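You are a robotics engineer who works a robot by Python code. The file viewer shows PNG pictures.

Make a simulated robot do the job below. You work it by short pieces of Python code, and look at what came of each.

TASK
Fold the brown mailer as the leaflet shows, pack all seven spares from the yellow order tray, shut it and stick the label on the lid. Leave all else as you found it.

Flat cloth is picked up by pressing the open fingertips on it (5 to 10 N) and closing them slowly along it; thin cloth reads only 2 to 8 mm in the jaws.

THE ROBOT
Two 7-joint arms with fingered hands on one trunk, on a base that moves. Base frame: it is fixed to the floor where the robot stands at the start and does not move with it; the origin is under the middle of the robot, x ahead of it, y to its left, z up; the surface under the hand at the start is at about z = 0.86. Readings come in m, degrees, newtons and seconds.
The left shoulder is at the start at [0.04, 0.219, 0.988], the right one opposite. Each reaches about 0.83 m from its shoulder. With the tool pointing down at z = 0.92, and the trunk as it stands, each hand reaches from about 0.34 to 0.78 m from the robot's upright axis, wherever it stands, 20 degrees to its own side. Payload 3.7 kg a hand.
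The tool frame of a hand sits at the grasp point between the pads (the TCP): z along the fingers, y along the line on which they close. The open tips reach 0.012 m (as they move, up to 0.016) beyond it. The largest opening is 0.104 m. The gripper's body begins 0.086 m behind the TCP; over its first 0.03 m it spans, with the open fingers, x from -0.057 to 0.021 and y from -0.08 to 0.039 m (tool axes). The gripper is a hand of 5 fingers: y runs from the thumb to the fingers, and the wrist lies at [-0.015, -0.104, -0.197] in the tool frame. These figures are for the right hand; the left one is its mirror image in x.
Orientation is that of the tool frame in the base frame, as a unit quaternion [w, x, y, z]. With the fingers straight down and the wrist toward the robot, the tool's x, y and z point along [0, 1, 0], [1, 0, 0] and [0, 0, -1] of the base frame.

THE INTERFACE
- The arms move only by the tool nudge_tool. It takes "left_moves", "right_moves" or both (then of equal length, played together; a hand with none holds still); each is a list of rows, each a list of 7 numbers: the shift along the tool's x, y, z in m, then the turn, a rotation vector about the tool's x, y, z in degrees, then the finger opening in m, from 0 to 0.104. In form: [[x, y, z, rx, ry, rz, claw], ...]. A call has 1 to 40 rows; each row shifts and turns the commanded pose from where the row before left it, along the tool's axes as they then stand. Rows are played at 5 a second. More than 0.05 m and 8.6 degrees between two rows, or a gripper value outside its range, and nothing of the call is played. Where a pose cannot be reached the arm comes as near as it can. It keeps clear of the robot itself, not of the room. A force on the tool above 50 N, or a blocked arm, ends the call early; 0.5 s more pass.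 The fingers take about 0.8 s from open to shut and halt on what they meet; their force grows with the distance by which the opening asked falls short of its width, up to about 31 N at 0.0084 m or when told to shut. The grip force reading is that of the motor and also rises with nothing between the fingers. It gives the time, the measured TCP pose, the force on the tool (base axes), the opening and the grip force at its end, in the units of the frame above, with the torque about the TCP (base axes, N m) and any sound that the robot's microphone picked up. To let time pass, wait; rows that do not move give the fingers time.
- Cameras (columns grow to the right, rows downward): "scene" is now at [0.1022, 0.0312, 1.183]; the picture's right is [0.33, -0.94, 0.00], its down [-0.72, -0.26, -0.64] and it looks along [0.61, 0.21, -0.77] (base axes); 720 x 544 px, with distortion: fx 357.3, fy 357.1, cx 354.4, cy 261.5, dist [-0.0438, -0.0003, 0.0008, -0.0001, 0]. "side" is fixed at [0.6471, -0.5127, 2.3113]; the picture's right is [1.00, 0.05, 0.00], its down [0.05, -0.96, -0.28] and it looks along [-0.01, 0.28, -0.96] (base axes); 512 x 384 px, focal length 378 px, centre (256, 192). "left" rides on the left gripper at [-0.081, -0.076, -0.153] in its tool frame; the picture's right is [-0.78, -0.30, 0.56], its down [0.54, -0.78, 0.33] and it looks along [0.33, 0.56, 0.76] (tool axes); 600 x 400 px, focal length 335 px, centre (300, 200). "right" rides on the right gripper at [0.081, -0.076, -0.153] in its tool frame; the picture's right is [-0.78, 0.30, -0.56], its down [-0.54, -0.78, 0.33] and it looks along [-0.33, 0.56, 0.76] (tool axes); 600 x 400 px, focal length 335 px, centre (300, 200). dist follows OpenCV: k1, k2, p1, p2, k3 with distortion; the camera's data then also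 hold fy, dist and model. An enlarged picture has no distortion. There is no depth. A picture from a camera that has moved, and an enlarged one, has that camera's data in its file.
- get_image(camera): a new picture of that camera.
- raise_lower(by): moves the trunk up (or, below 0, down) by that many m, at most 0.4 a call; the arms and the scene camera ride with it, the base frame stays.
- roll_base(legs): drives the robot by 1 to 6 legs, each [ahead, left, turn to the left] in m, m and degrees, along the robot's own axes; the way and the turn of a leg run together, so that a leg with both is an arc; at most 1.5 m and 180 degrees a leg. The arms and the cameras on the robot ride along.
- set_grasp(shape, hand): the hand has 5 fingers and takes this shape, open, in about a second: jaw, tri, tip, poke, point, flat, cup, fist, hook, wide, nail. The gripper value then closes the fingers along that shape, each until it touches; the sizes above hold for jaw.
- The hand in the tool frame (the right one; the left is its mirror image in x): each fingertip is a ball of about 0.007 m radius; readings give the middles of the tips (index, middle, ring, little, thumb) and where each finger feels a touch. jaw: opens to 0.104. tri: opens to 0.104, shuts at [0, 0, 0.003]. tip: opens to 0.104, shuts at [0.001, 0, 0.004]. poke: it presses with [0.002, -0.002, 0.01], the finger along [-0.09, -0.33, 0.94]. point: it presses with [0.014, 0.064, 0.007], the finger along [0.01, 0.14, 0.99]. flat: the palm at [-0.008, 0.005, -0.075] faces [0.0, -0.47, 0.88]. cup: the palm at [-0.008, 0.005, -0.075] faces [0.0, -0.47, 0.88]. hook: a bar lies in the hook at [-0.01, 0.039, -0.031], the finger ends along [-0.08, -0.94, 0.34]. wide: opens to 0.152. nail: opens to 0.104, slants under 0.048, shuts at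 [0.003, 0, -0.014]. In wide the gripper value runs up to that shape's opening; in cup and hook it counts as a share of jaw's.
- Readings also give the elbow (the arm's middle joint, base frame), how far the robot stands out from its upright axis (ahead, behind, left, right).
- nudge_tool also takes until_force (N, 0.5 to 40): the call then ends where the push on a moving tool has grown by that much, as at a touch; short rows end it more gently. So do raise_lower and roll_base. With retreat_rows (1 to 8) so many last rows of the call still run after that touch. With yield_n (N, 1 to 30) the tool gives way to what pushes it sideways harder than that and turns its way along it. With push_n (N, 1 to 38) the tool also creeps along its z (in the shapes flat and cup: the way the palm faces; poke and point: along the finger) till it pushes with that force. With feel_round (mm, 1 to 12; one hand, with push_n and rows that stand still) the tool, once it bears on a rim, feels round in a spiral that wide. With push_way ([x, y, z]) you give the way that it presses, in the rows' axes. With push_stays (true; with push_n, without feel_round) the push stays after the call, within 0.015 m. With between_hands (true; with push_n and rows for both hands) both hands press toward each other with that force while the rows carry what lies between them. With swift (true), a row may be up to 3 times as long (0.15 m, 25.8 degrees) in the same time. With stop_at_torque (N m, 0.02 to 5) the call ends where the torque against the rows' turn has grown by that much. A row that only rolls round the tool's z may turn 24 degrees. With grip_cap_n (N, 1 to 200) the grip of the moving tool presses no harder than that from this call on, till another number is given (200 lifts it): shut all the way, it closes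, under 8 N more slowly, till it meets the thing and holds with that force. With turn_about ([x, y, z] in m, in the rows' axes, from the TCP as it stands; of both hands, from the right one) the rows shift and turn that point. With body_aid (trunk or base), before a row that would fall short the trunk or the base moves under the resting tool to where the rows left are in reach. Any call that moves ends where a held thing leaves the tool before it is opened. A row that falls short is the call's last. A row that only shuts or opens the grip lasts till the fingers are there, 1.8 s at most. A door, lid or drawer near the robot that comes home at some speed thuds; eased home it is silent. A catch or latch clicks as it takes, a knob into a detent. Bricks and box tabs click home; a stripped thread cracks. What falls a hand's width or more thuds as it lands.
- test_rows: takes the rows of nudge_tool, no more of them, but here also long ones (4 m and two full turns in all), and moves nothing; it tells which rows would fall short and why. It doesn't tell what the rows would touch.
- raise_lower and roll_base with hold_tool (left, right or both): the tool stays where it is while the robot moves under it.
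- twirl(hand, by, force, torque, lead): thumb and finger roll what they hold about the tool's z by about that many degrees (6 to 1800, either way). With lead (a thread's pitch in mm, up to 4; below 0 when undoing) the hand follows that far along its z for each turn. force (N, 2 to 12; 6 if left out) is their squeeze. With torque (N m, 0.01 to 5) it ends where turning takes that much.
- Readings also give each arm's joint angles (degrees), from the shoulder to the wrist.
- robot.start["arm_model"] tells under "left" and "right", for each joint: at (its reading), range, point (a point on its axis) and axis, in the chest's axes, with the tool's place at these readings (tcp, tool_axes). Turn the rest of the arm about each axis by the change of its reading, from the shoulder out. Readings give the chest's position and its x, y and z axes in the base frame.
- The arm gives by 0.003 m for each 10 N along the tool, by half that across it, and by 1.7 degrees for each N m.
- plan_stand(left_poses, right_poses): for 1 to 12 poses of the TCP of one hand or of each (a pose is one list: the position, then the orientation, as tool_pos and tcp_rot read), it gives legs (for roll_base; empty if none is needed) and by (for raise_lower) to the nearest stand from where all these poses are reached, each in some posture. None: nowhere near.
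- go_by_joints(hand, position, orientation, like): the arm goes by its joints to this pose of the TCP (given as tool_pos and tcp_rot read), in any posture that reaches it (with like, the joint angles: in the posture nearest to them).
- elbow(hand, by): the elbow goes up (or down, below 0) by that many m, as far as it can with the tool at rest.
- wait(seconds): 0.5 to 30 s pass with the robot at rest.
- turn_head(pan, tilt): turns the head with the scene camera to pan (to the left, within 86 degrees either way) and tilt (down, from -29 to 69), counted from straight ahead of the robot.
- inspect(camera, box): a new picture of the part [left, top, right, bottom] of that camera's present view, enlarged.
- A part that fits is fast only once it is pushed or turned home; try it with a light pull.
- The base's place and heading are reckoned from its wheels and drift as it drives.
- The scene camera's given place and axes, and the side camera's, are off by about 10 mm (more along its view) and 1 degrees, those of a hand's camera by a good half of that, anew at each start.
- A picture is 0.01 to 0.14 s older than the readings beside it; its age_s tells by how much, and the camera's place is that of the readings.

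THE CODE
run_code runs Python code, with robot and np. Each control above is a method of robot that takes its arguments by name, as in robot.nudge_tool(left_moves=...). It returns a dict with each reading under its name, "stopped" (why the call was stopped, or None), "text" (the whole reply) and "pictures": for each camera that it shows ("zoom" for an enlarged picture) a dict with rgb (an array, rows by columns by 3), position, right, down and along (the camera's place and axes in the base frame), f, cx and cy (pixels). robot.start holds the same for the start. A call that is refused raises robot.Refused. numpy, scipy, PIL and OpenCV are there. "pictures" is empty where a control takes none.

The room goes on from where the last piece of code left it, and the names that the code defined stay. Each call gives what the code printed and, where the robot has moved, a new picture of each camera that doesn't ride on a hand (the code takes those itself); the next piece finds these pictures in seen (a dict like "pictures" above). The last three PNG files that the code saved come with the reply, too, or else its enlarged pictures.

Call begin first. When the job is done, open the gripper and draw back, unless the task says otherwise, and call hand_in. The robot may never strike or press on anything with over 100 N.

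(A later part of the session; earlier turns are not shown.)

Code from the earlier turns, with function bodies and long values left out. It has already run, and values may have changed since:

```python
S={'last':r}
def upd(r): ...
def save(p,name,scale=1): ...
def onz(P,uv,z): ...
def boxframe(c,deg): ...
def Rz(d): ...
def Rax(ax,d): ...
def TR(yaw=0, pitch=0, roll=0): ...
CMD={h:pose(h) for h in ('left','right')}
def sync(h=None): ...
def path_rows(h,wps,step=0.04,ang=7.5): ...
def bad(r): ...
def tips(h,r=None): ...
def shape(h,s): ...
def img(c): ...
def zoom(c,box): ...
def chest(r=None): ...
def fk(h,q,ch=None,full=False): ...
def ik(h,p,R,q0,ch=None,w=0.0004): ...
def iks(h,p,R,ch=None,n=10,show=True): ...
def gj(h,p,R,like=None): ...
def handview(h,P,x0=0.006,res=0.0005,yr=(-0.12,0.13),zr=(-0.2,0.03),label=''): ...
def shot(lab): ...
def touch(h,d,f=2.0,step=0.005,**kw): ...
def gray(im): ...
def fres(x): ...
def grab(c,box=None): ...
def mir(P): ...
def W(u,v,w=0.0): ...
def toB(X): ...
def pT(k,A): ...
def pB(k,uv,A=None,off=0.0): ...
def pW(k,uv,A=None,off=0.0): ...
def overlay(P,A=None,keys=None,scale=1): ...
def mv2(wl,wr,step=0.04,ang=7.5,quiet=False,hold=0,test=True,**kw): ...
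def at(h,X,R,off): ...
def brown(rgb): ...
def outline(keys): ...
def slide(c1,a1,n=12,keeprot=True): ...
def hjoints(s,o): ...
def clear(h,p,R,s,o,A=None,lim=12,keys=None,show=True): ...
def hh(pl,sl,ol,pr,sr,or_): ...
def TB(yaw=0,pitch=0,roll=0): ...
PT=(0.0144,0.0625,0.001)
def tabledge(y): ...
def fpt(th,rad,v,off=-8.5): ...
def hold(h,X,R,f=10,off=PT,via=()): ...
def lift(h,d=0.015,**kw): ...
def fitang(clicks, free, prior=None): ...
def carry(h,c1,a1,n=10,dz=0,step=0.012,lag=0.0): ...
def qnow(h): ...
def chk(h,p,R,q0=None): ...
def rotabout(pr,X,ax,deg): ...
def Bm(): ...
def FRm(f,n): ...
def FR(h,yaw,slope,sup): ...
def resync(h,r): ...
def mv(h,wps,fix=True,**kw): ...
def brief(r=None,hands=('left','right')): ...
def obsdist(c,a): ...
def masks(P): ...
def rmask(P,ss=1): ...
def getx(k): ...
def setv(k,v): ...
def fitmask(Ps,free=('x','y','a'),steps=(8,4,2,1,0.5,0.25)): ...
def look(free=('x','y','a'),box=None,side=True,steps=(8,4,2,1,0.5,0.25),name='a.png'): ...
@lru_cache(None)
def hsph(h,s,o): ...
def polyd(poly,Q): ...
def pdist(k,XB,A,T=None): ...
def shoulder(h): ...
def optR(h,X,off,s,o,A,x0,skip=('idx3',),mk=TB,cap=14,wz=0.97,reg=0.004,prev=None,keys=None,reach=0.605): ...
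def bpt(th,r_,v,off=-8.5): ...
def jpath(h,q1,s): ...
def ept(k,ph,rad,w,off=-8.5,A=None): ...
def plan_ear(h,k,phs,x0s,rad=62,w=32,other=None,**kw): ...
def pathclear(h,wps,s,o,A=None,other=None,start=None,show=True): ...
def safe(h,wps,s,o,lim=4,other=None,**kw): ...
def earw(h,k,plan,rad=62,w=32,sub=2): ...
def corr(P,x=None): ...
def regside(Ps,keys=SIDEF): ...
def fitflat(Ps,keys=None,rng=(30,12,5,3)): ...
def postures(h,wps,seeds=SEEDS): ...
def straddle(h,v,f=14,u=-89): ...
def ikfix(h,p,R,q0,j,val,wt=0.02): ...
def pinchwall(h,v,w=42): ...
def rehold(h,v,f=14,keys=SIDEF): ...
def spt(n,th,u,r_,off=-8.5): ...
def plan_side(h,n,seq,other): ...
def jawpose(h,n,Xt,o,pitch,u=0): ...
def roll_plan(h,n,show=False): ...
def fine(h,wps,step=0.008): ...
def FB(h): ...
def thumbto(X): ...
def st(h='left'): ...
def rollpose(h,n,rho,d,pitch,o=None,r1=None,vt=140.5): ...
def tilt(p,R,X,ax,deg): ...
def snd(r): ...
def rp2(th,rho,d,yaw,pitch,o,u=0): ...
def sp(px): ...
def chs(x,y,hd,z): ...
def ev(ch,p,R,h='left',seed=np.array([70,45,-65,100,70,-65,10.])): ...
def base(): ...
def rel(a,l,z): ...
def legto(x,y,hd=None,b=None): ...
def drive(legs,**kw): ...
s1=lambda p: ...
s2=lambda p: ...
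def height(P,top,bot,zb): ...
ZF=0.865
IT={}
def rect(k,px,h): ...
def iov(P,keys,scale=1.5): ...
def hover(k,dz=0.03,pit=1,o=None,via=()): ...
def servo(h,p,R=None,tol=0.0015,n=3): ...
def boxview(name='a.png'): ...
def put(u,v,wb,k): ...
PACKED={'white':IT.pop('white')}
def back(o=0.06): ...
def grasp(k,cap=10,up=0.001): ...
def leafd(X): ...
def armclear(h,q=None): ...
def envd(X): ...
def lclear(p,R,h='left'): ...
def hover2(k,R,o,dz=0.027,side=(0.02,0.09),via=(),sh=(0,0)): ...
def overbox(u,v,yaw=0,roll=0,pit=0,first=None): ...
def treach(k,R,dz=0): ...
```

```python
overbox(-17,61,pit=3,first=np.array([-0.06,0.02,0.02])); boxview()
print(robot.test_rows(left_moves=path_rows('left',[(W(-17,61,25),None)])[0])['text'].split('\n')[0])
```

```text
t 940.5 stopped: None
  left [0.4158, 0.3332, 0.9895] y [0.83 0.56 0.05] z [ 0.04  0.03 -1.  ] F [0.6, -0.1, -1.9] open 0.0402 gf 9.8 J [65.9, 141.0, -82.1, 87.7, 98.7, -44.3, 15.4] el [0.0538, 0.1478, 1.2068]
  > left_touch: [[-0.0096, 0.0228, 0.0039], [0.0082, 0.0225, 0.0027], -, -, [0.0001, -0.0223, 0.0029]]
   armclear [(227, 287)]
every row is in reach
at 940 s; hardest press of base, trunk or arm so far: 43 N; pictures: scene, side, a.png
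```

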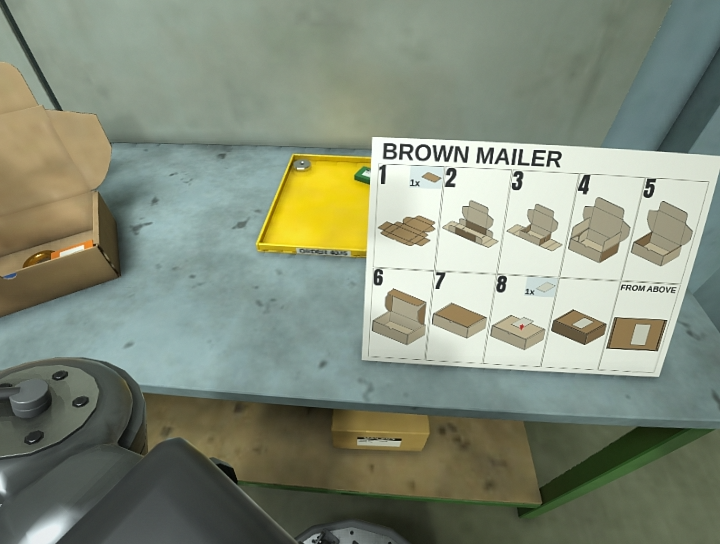

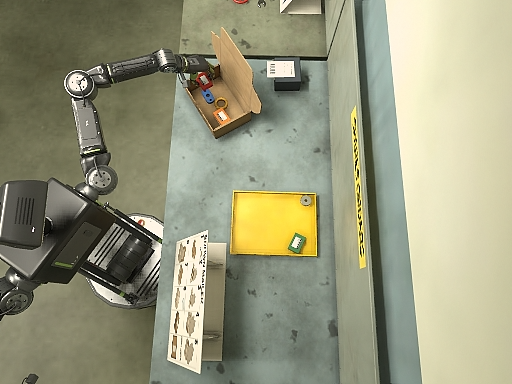

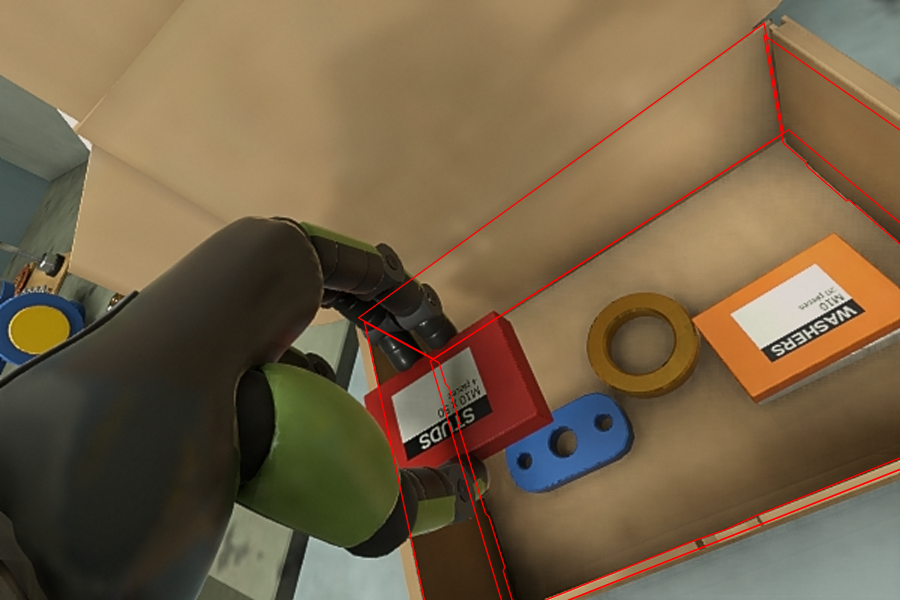

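```python
put(-17,61,13.5,'red'); PACKED['red']=IT.pop('red'); import shutil; shutil.copy('a.png','b.png')
IT['green']['c']=IT['green']['c']+[-0.001,0.0,0]
hover2('green',TR(-24,2),0.058,dz=0.028,side=(-0.05,0.09),via=[(W(-25,0,128),TB(0),0.058)]+back(0.058)+[(np.array([0.68,-0.14,0.96]),TR(-10),0.058)])
```

```text
pre [-0.7 -0.7  1. ] [-0.3, -0.8, -1.7] (193, 287)
   >> ["stopped in row 6 (left hand): the force on the tool changed by as much as was asked; the commanded pose now lies on the row's line, as far along as the tool got"]
down True [-18.6  62.   26.1] [-0.2, -0.4, 0.3] 0.0409
resync left 4.1 0.1
(98, 130)
t 954.9 stopped: None
  left [0.8104, -0.2906, 0.9071] y [ 0.91 -0.41  0.03] z [ 0.03 -0.01 -1.  ] F [-0.9, 0.2, -0.2] open 0.0571 gf 0.0 J [72.7, 32.6, -32.7, 38.0, 44.1, -65.3, -2.9] el [0.4419, -0.1382, 1.0457]
   armclear [(124, 84)]
err [-0.3  1.6 29.6]
at 955 s; hardest press of base, trunk or arm so far: 43 N; pictures: scene, side, b.png, a.png
```

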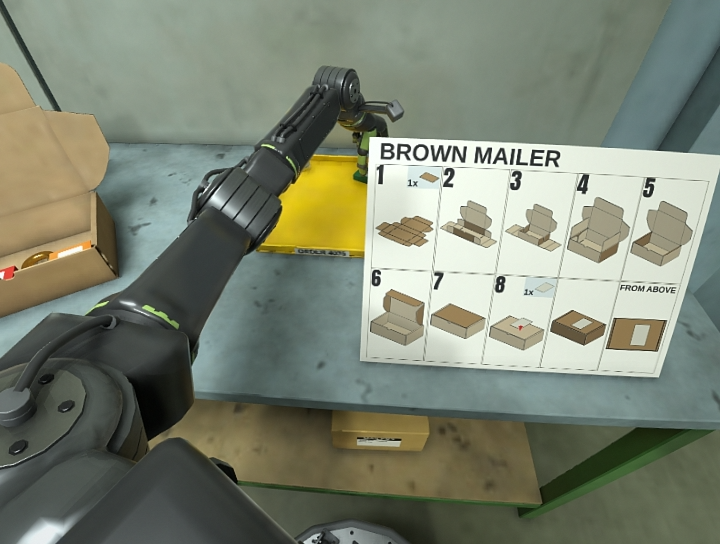

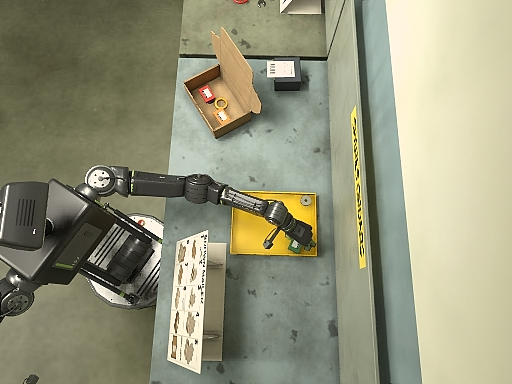

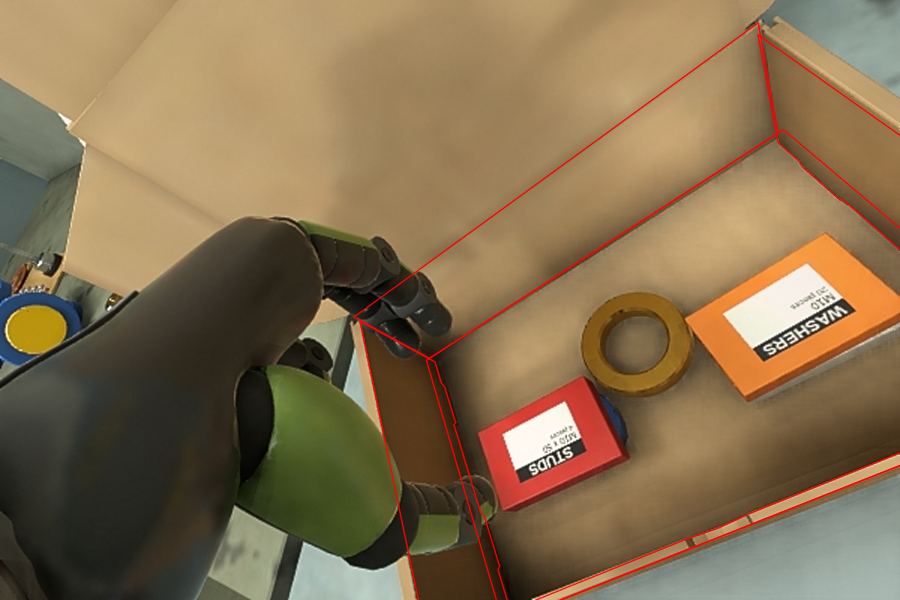

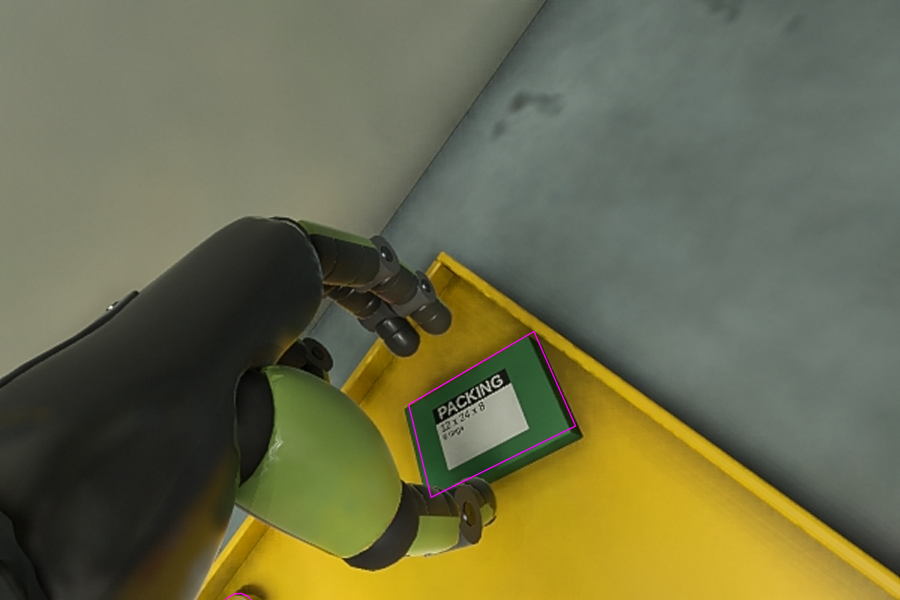

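```python
IT['green']['c']=IT['green']['c']+[0.0,0.002,0]
grasp('green',cap=9,up=0)
```

```text
pre [ 0.3 -0.3 -1.1]
touch True tips z [0.874  0.8749 0.8727] [0.7, 1.1, 0.4] [None, None, None, None, [-0.0034, -0.0414, 0.0114]]
grip 0.0407 9.1 [-0.4, -1.0, -0.1] tips z [0.8748 0.8755 0.8754]
lifted 0.0403 8.8 [0.1, -0.27, -0.44] None [[-0.0085, 0.0219, 0.0045], [0.0089, 0.0224, 0.0029], None, None, [-0.0001, -0.0225, 0.0034]]
at 961 s; hardest press of base, trunk or arm so far: 43 N; pictures: scene, side, a.png
```

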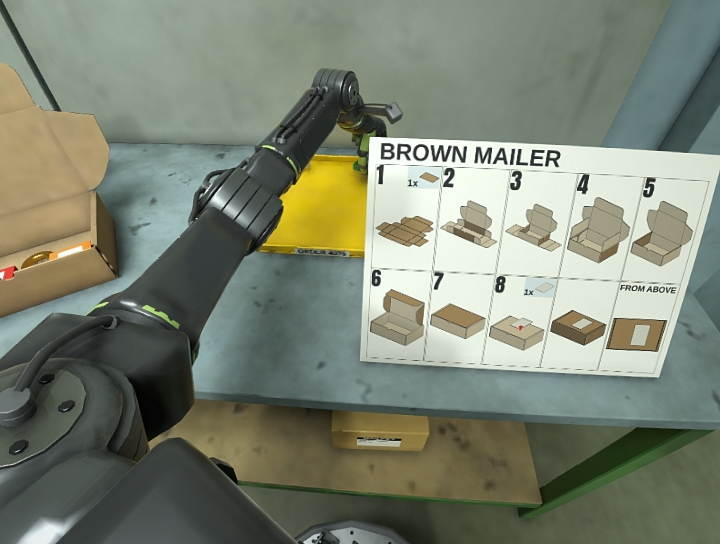

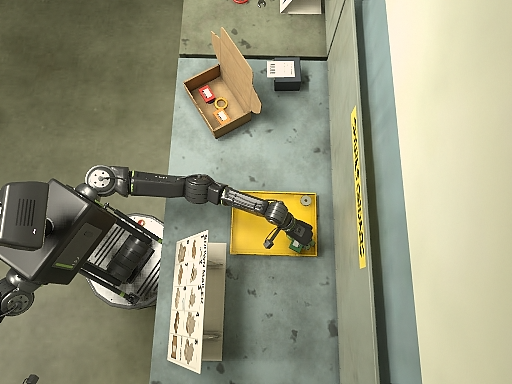

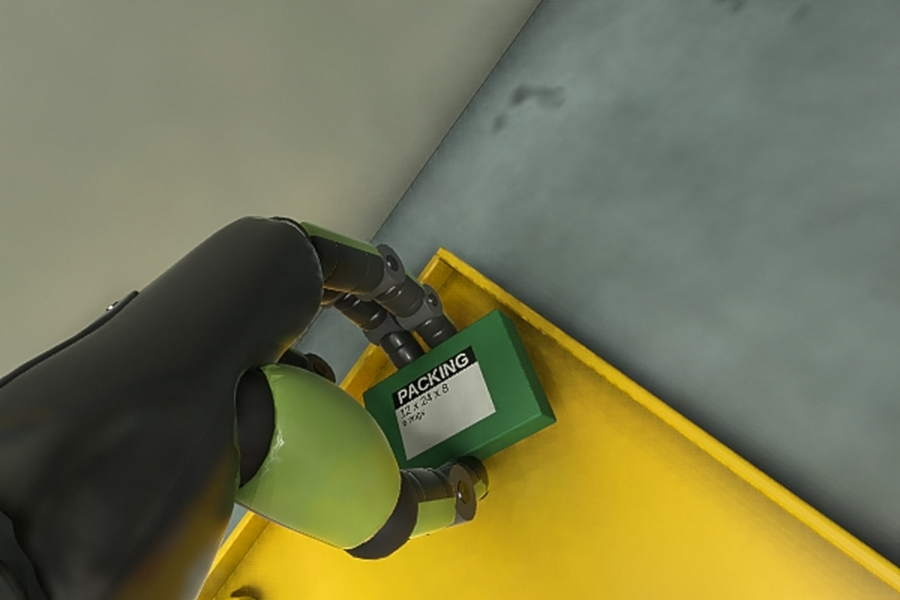

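```python
overbox(-18,62,pit=2,first=np.array([-0.06,0.08,0.02]))
if S['last']['left_finger_force']>5:
    put(-18,62,27.5,'green'); PACKED['green']=IT.pop('green'); shutil.copy('a.png','b.png')
    mv('left',[(W(-25,0,128),TB(0),0.058)]+back(0.058)+[(np.array([0.68,-0.13,0.97]),TR(0,5),0.058)],quiet=True)
    shape('left','point'); sync('left')
    Rd=TR(0,2); Xd=IT['disc']['c'].copy()
    mv('left',[at('left',Xd+[-0.03,0,0.06],Rd,PT),at('left',Xd+[0,0,0.025],Rd,PT)]); print((tips('left')[0]-Xd).round(4))
    Pl=grab('left'); save(iov(Pl,IT),'a.png'); save(grab('side',[285,185,325,215]),'c.png')
```

```text
t 967.8 stopped: None
  left [0.4181, 0.335, 0.9842] y [0.83 0.55 0.04] z [ 0.03  0.02 -1.  ] F [-0.1, -0.3, -0.1] open 0.0393 gf 9.2 J [64.1, 140.1, -82.9, 86.1, 101.9, -43.3, 13.3] el [0.0624, 0.1483, 1.2141]
  > left_touch: [[-0.0092, 0.0225, 0.0043], [0.0092, 0.0223, 0.0041], -, -, [-0.0001, -0.0228, 0.0029]]
   armclear [(227, 288)]
pre [-1.5 -0.2 -0.5] [0.3, 0.9, -1.3] (205, 289)
   >> ["stopped in row 6 (left hand): the force on the tool changed by as much as was asked; the commanded pose now lies on the row's line, as far along as the tool got"]
down True [-18.1  60.7  38.7] [-0.5, -0.6, 0.2] 0.0402
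t 983.3 stopped: None
  left [0.7847, -0.106, 0.9032] y [1.   0.01 0.04] z [ 0.04  0.   -1.  ] F [0.1, -0.5, -0.6] open 0.0002 gf 0.1 J [-59.7, 124.4, 29.4, 61.4, 99.8, -35.0, 36.0] el [0.4067, -0.0077, 1.189]
   armclear [(191, 195)]
[0.0015 0.0013 0.0289]
at 983 s; hardest press of base, trunk or arm so far: 43 N; pictures: scene, side, b.png, a.png, c.png
```

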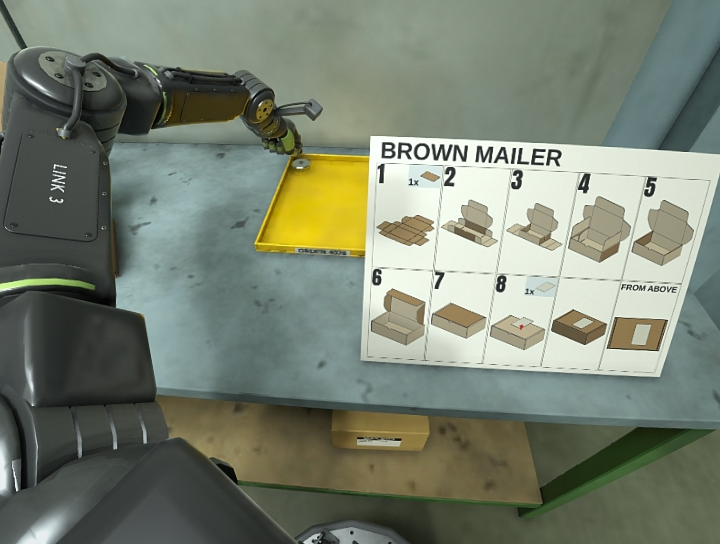

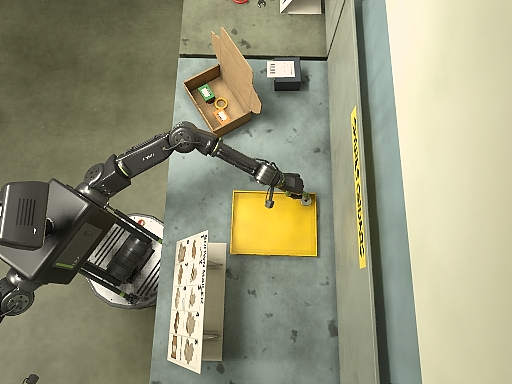

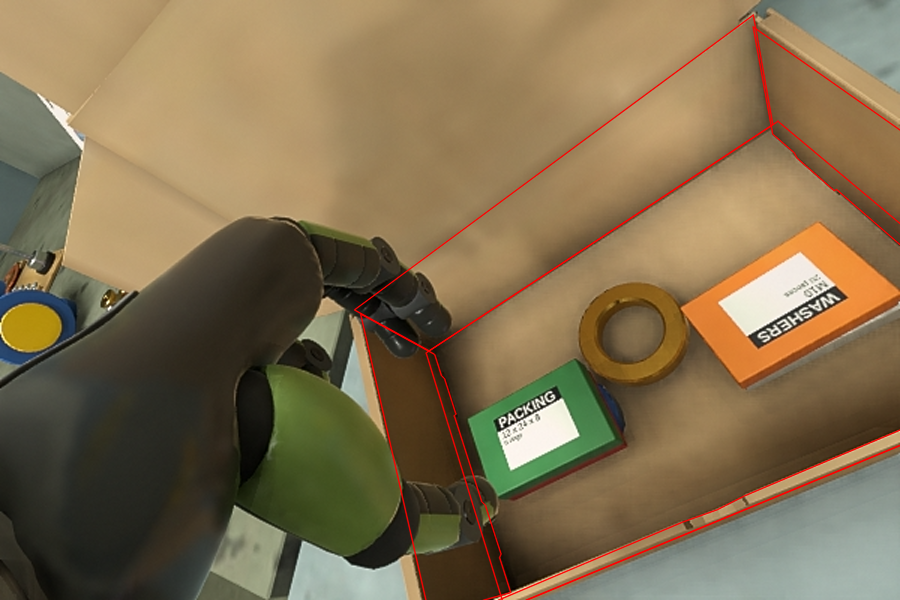

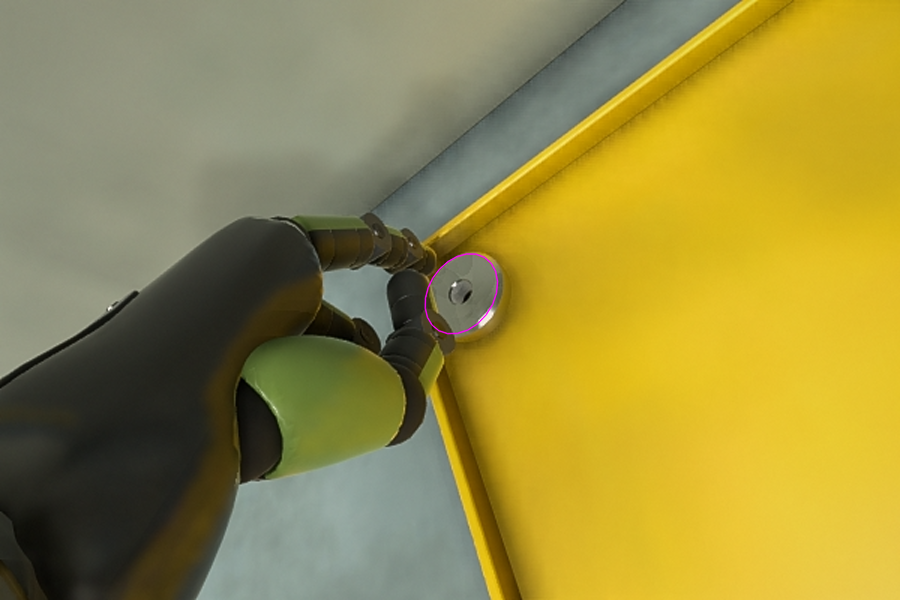

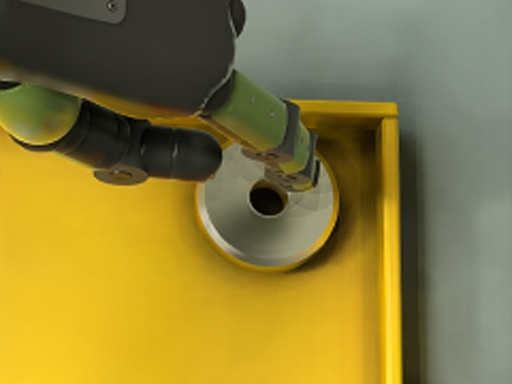

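```python
print((tips('left')-Xd).round(3).tolist())
h='left'; tgt=at('left',Xd+[0,0.0005,0.016],Rd,PT)[0]; mv(h,[(tgt,Rd)],quiet=True,fix=False); print(servo(h,tgt).round(1),(tips(h)[0]-Xd).round(4)); sync(h)
rows,end,cl=path_rows(h,[(CMD[h][0]+[0,0,-0.018],None)],0.004); r=upd(robot.nudge_tool(left_moves=rows,until_force=2.5)); sync(h); print(bool(r['stopped']),(tips(h)[0]-Xd).round(4),r['left_contact_force'],r.get('left_touch'))
r=mv(h,[(CMD[h][0]+[-0.06,-0.045,0],None)],step=0.008,push_n=2.5,push_way=list(CMD[h][1].T@np.array([0,0,-1.])),quiet=True,test=False); snd(r); print((tips(h)[0]-Xd).round(4),r['left_contact_force']); Xn=tips(h)[0].copy()
lift('left',0.05,fix=False)
T3=grab('side',[222,182,330,264]); save(T3,'a.png',scale=1.6); save(grab('left'),'b.png',scale=1.5)
```

```text
[[0.001, 0.001, 0.029], [-0.071, 0.024, 0.083], [-0.074, 0.038, 0.089], [-0.074, 0.05, 0.093], [-0.032, -0.004, 0.054]]
resync left 3.7 0.4
[-0.5  1.1  0.8] [0.0001 0.0035 0.0182]
True [0.0009 0.0007 0.005 ] [0.1, 0.2, 0.8] [[-0.0126, 0.0668, 0.0048], None, None, None, None]
[-0.0594 -0.0437  0.0054] [1.1, 0.9, 3.6]
at 991 s; hardest press of base, trunk or arm so far: 43 N; pictures: scene, side, a.png, b.png
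```

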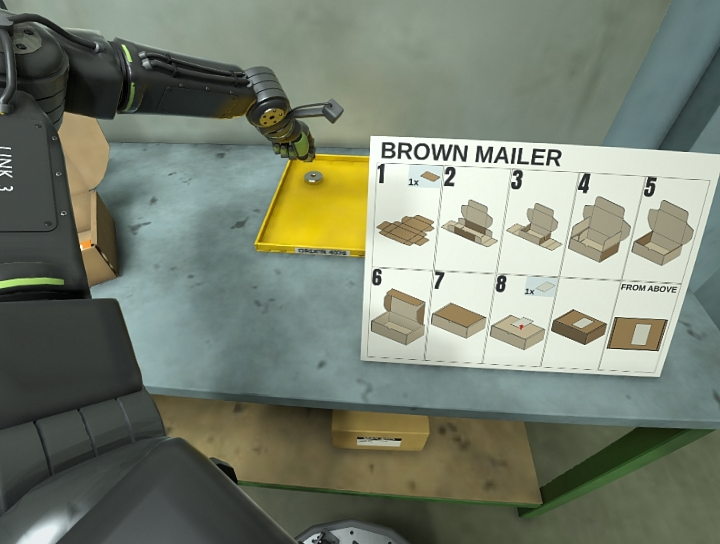

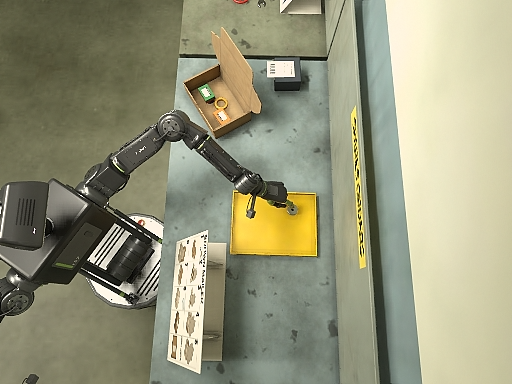

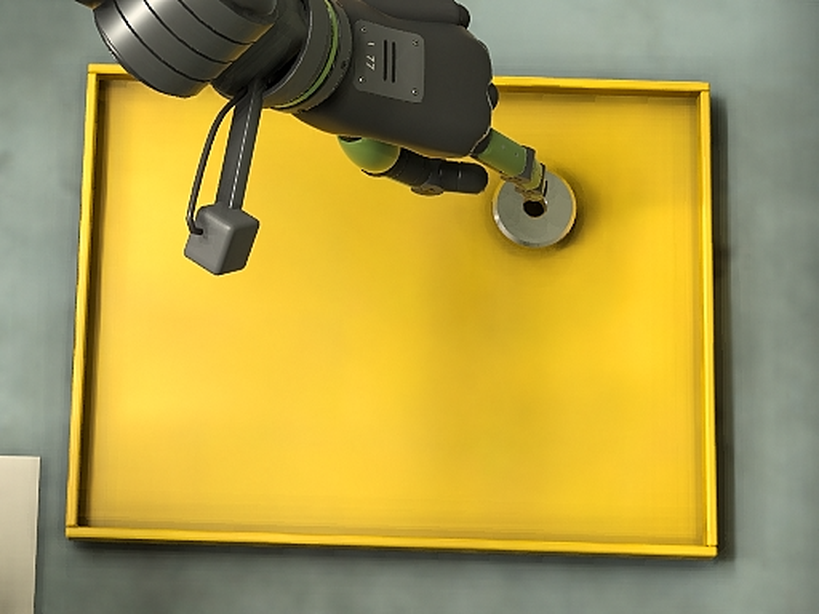

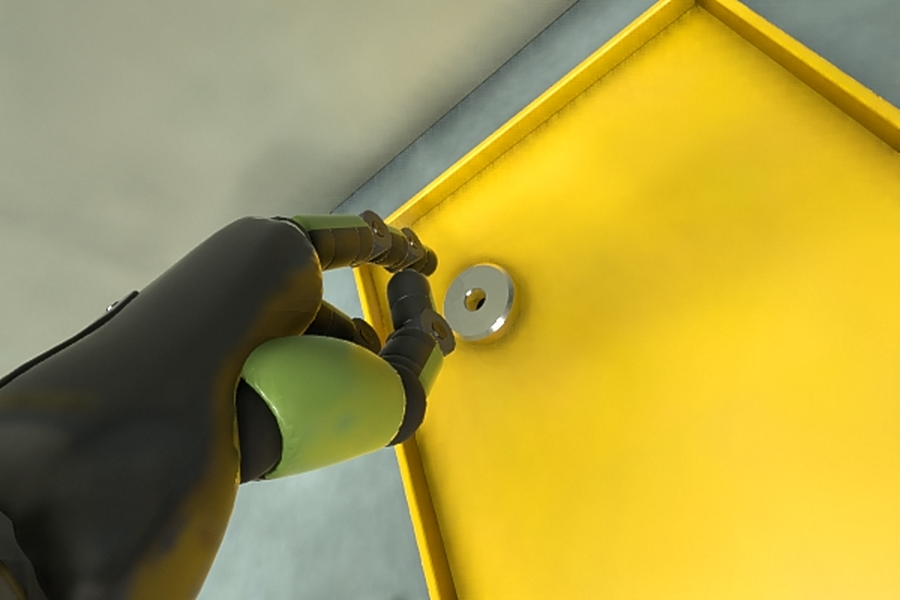

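```python
IT['disc']['c']=onz(T3,s2((534,208)),0.877)[0]+[0,0.002,0]; print(IT['disc']['c'])
mv('left',[(CMD['left'][0]+[0,0,0.02],None)],quiet=True); shape('left','tri'); sync('left'); brief(None,('left',))
pp=np.r_[IT['disc']['c'][:2],0.95]; q,e,m=ik('left',pp,TR(0,0),np.array([65,50,-50,60,40,-65,35.])); print(q.round(0),e)
if qnow('left')[0]<0 and jpath('left',q,('jaw',0.1))>25: gj('left',pp,TR(0,0),like=q)
hover2('disc',TR(0,0),0.056,dz=0.026,side=(0,0))
```

```text
[ 0.7939 -0.1604  0.877 ]
t 992.3 stopped: None
  left [0.7246, -0.1484, 0.9468] y [1.   0.01 0.04] z [ 0.04  0.   -1.  ] F [-1.0, 0.0, 0.5] open 0.0923 gf 0.0 J [-40.9, 123.7, 20.0, 83.3, 85.7, -41.6, 56.0] el [0.374, 0.0117, 1.2357]
   armclear [(225, 151)]
[ 84.  55. -68.  54.  60. -68.  29.] 2.464700469220934e-05
joint path: env -8 arm 132 box 28
(195, 153)
t 994.2 stopped: None
  left [0.7928, -0.1617, 0.9027] y [ 1. -0.  0.] z [ 0. -0. -1.] F [0.8, 0.4, -0.5] open 0.0556 gf 0.0 J [-64.8, 132.1, 32.6, 56.0, 104.6, -37.9, 36.5] el [0.4217, -0.0507, 1.1858]
   armclear [(195, 152)]
err [-1.1 -1.3 25.2]
at 994 s; hardest press of base, trunk or arm so far: 43 N; pictures: scene, side, a.png
```

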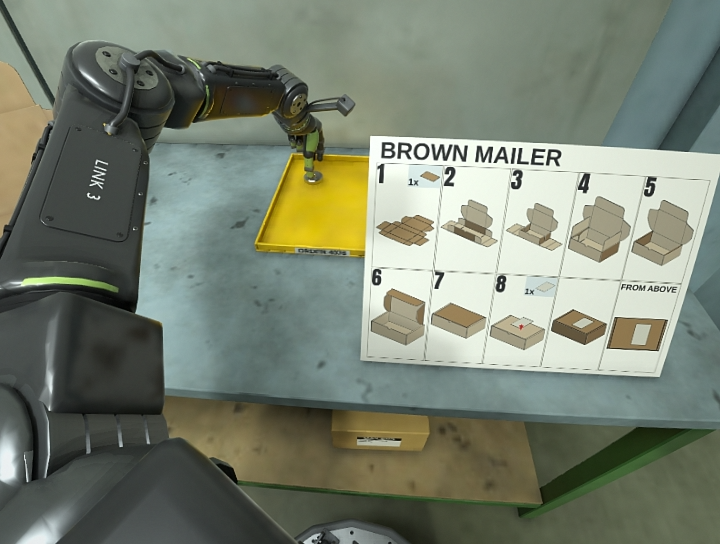

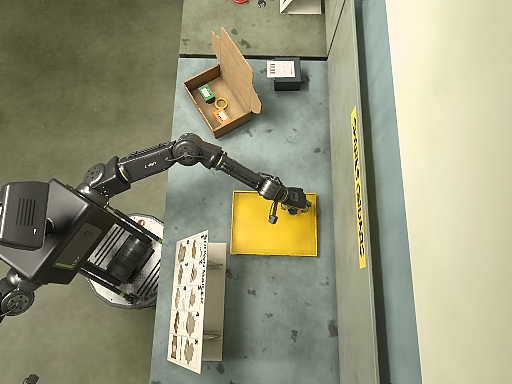

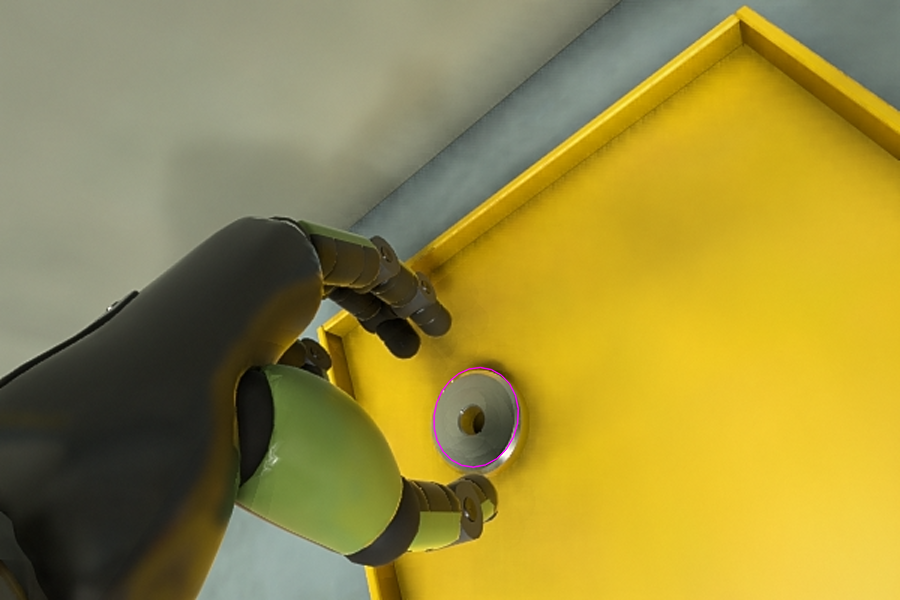

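```python
IT['disc']['c']=IT['disc']['c']+[-0.001,0.0015,0]
grasp('disc',cap=10,up=0)
p=CMD['left'][0]; wps=[(np.array([0.72,-0.14,0.965]),TR(3)),(np.array([0.57,-0.02,0.99]),TR(12)),(W(0,-150,128),TB(-8)),(W(15,-1,125),TB(0)),(W(15,-1,25),TB(0))]
print(robot.test_rows(left_moves=path_rows('left',wps)[0])['text'].split('\n')[0])
```

```text
pre [0.7 0.4 1.1]
touch True tips z [0.8736 0.8735 0.8738] [0.4, 0.5, 0.2] [None, [0.0127, 0.0338, 0.0119], None, None, None]
grip 0.0375 9.9 [-0.2, -0.6, -0.1] tips z [0.8738 0.873  0.8742]
lifted 0.0375 9.7 [0.1, 0.31, -0.62] None [[-0.0073, 0.0226, 0.0034], [0.0068, 0.0208, 0.0043], None, None, [-0.0005, -0.021, 0.0038]]
every row is in reach
at 1000 s; hardest press of base, trunk or arm so far: 43 N; pictures: scene, side, a.png
```

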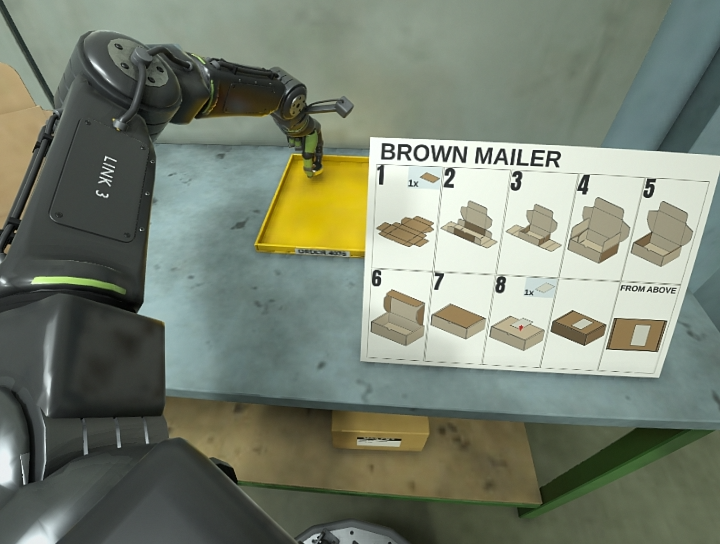

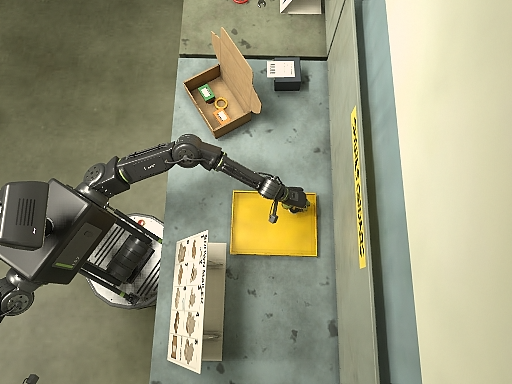

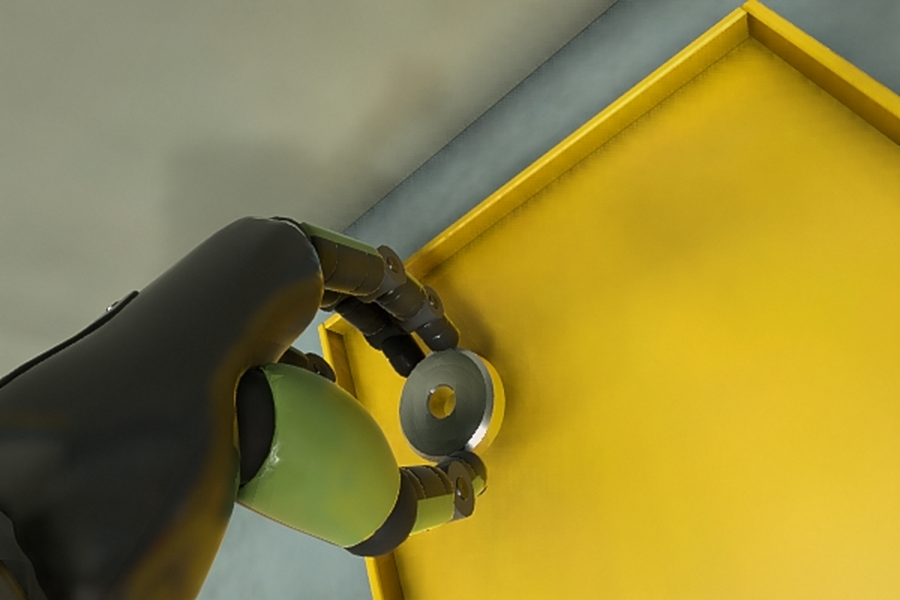

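```python
IT['disc']['w']=0.040
overbox(-16,-60,first=np.array([-0.04,0.01,0.03]))
if S['last']['left_finger_force']>5:
    put(-16,-60,29.5,'disc'); PACKED['disc']=IT.pop('disc')
save(grab('side',[170,20,275,145]),'b.png',scale=1.6)
```

```text
t 1005.4 stopped: None
  left [0.4871, 0.232, 0.9877] y [0.83 0.55 0.  ] z [ 0.  0. -1.] F [0.1, 0.2, -1.3] open 0.0364 gf 9.6 J [38.8, 138.1, -72.1, 98.5, 100.5, -35.0, 39.0] el [0.1263, 0.1202, 1.2881]
  > left_touch: [[-0.0069, 0.0211, 0.0039], [0.0061, 0.0202, 0.0033], -, -, [-0.0011, -0.0219, 0.0032]]
   armclear [(225, 287)]
pre [0.9 1.7 0.5] [0.4, -0.2, -1.3] (211, 287)
   >> ["stopped in row 6 (left hand): the force on the tool changed by as much as was asked; the commanded pose now lies on the row's line, as far along as the tool got"]
down True [-14.  -60.9  40.1] [-0.1, 0.0, -0.2] 0.0384
at 1013 s; hardest press of base, trunk or arm so far: 43 N; pictures: scene, side, a.png, b.png
```

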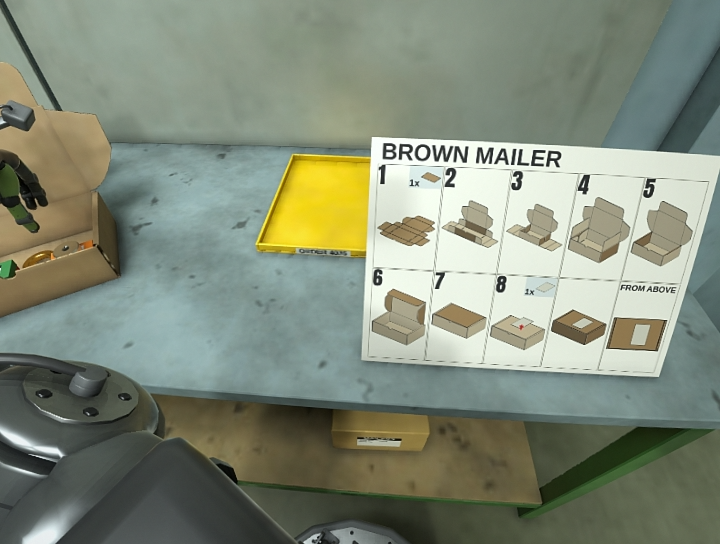

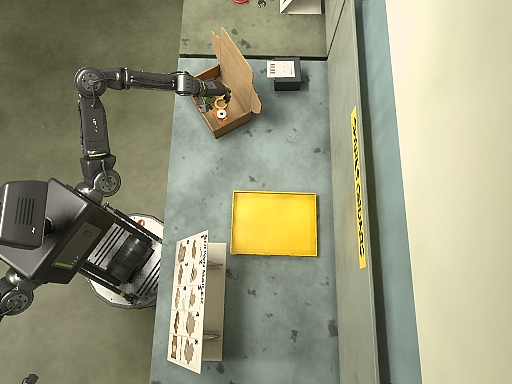

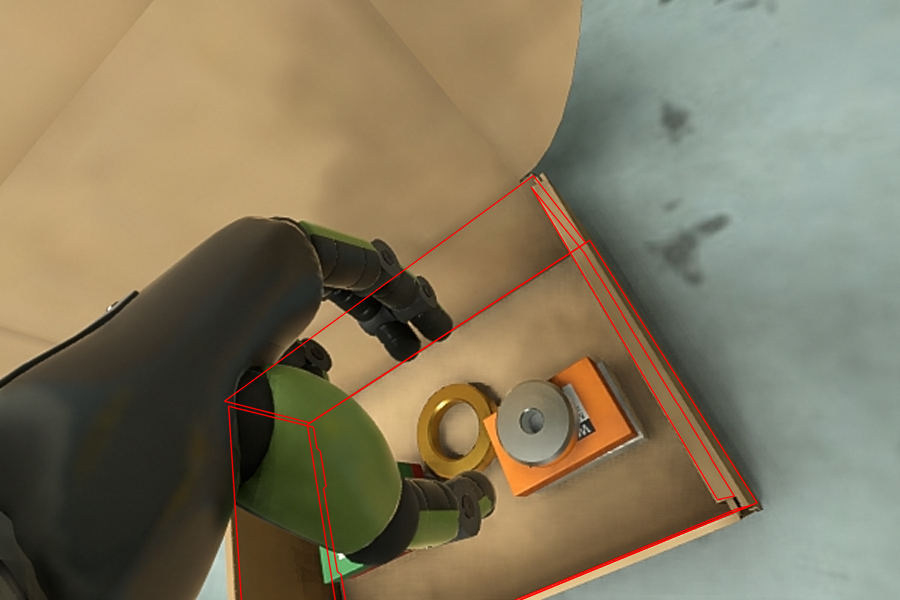

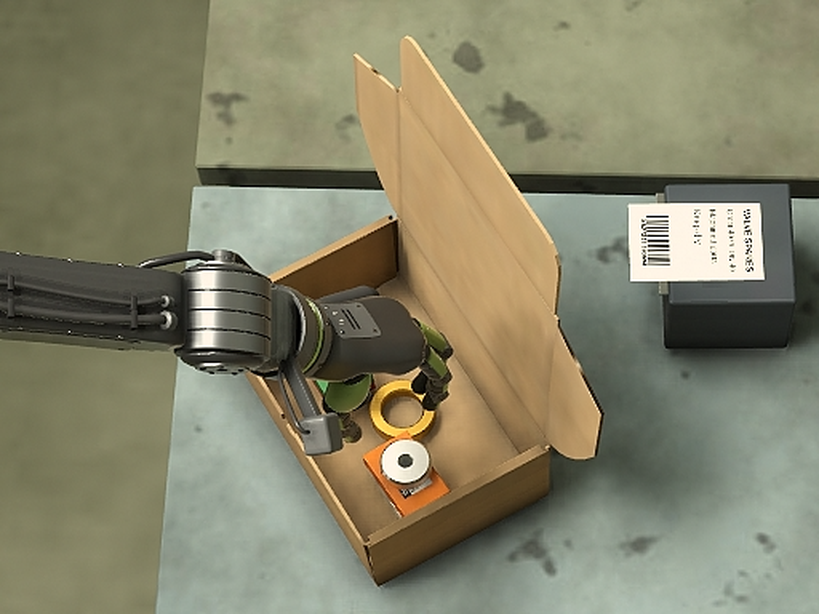

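```python
mv('left',[(W(-40,-150,135),TB(-8),0.05),(np.array([0.47,0.0,1.02]),TR(5),0.05)],quiet=True)
upd(robot.raise_lower(by=0.11)); sync('left'); sync('right'); print(S['last']['chest position'],S['last']['trunk travel left (down, up)'])
drive([legto(-0.19,-0.31)]); drive([legto(-0.19,0.04)]); drive([[0,0,float(27-base()[2])]])
upd(robot.turn_head(pan=0,tilt=45)); brief()
```

```text
[-0.014, -0.3146, 1.2176] [-0.458, 0.014]
base [ -0.186   -0.3149 -29.8   ] None 43 N
base [ -0.1904   0.0322 -30.    ] None 43 N
base [-0.1891  0.0311 27.6   ] None 43 N
t 1026.5 stopped: None
  left [-0.1938, 0.6093, 1.1307] y [0.46 0.89 0.  ] z [-0.  0. -1.] F [0.1, 0.0, -0.6] open 0.0497 gf 0.0 J [53.3, 135.1, -50.9, 129.3, 90.2, -54.3, 46.3] el [-0.5067, 0.3798, 1.3564]
  right [0.3072, -0.2493, 0.9805] y [ 0.89  0.46 -0.  ] z [-0.  0. -1.] F [-0.1, -0.2, 0.1] open 0.0588 gf 0.0 J [32.1, 121.1, -64.2, 123.5, 86.9, -17.2, 17.2] el [0.0162, -0.4247, 1.3496]
   armclear [(574, 824), (273, 217)]
at 1027 s; hardest press of base, trunk or arm so far: 43 N; pictures: scene, side
```

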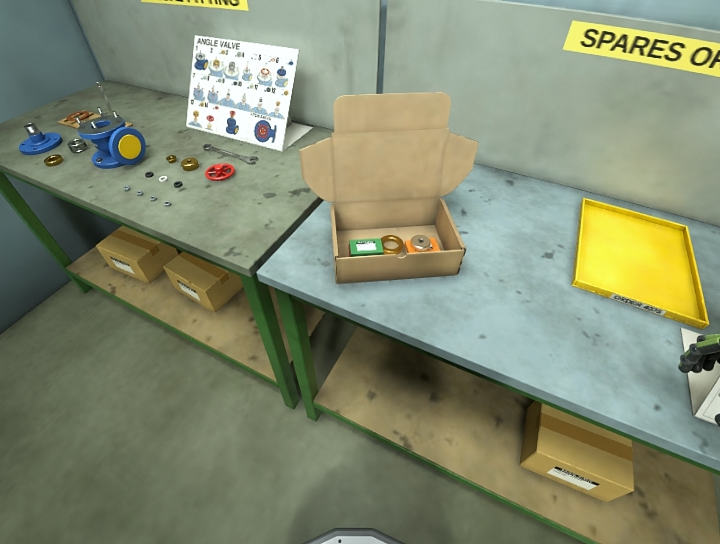

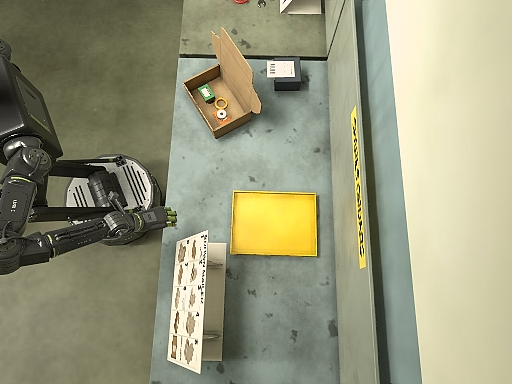

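```python
mv('right',[(np.array([0.27,-0.15,1.10]),TR(27),0.058)],quiet=True)
for h,p in (('right',rel(0.44,-0.22,1.12)),('left',rel(0.44,0.30,1.12))):
    q,e,m=ik(h,p,TR(27,10),np.array([80,50,-65,115,70,-75,30.])); print(h,q.round(0),e,m,qnow(h))
    if jpath(h,q,('jaw',0.06))>60: gj(h,p,TR(27,10),like=q)
drive([legto(-0.04,0.04)]); brief()
upd(robot.turn_head(pan=0,tilt=42))
P=look(free=('x','y','a','lid','tuck'),name='a.png',side=False)
```

```text
resync right 4.9 0.1
right [101.  65. -85. 134.  60. -82.  71.] 0.0002569398992302589 9.998577660143866 [ 33.  127.5 -33.1 137.7  93.8 -39.   36. ]
joint path: env 184 arm 251 box 224
t 1032.4 stopped: None
  right [0.3016, 0.0395, 1.1204] y [0.88 0.45 0.17] z [ 0.15  0.08 -0.98] F [0.5, -0.2, -0.3] open 0.0582 gf 0.1 J [98.2, 65.5, -79.8, 134.3, 61.0, -83.3, 69.5] el [0.2066, -0.3241, 1.2402]
   armclear [(321, 244)]
left [ 86.  80. -68. 131.  66. -74.  52.] 0.0001925122222641047 13.086709485891248 [ 53.3 135.2 -50.2 129.   90.9 -54.8  45.8]
joint path: env 306 arm 502 box 323
t 1035.7 stopped: None
  left [0.0616, 0.5015, 1.1208] y [0.88 0.44 0.17] z [ 0.15  0.08 -0.98] F [-0.2, 0.6, 0.3] open 0.0497 gf 0.2 J [72.1, 79.6, -54.5, 132.2, 62.9, -75.6, 52.1] el [-0.3335, 0.555, 1.2154]
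   armclear [(503, 826)]
base [-0.0389  0.043  27.4   ] None 43 N
t 1037.7 stopped: None
  left [0.2099, 0.5107, 1.1195] y [0.88 0.45 0.17] z [ 0.15  0.08 -0.99] F [0.9, -0.3, 0.0] open 0.0497 gf 0.1 J [72.1, 79.6, -54.5, 132.3, 63.0, -75.5, 52.2] el [-0.1802, 0.5621, 1.2149]
  right [0.4518, 0.0488, 1.1193] y [0.88 0.45 0.17] z [ 0.15  0.08 -0.99] F [0.1, 0.3, 0.7] open 0.0582 gf 0.1 J [94.6, 65.9, -78.5, 135.1, 58.5, -83.0, 70.0] el [0.3571, -0.3168, 1.2434]
   armclear [(427, 735), (315, 117)]
{'x': 469.9, 'y': 282.5, 'a': 33.2, 'lid': -1.2, 'tuck': 2.2}
at 1039 s; hardest press of base, trunk or arm so far: 43 N; pictures: scene, side, a.png
```

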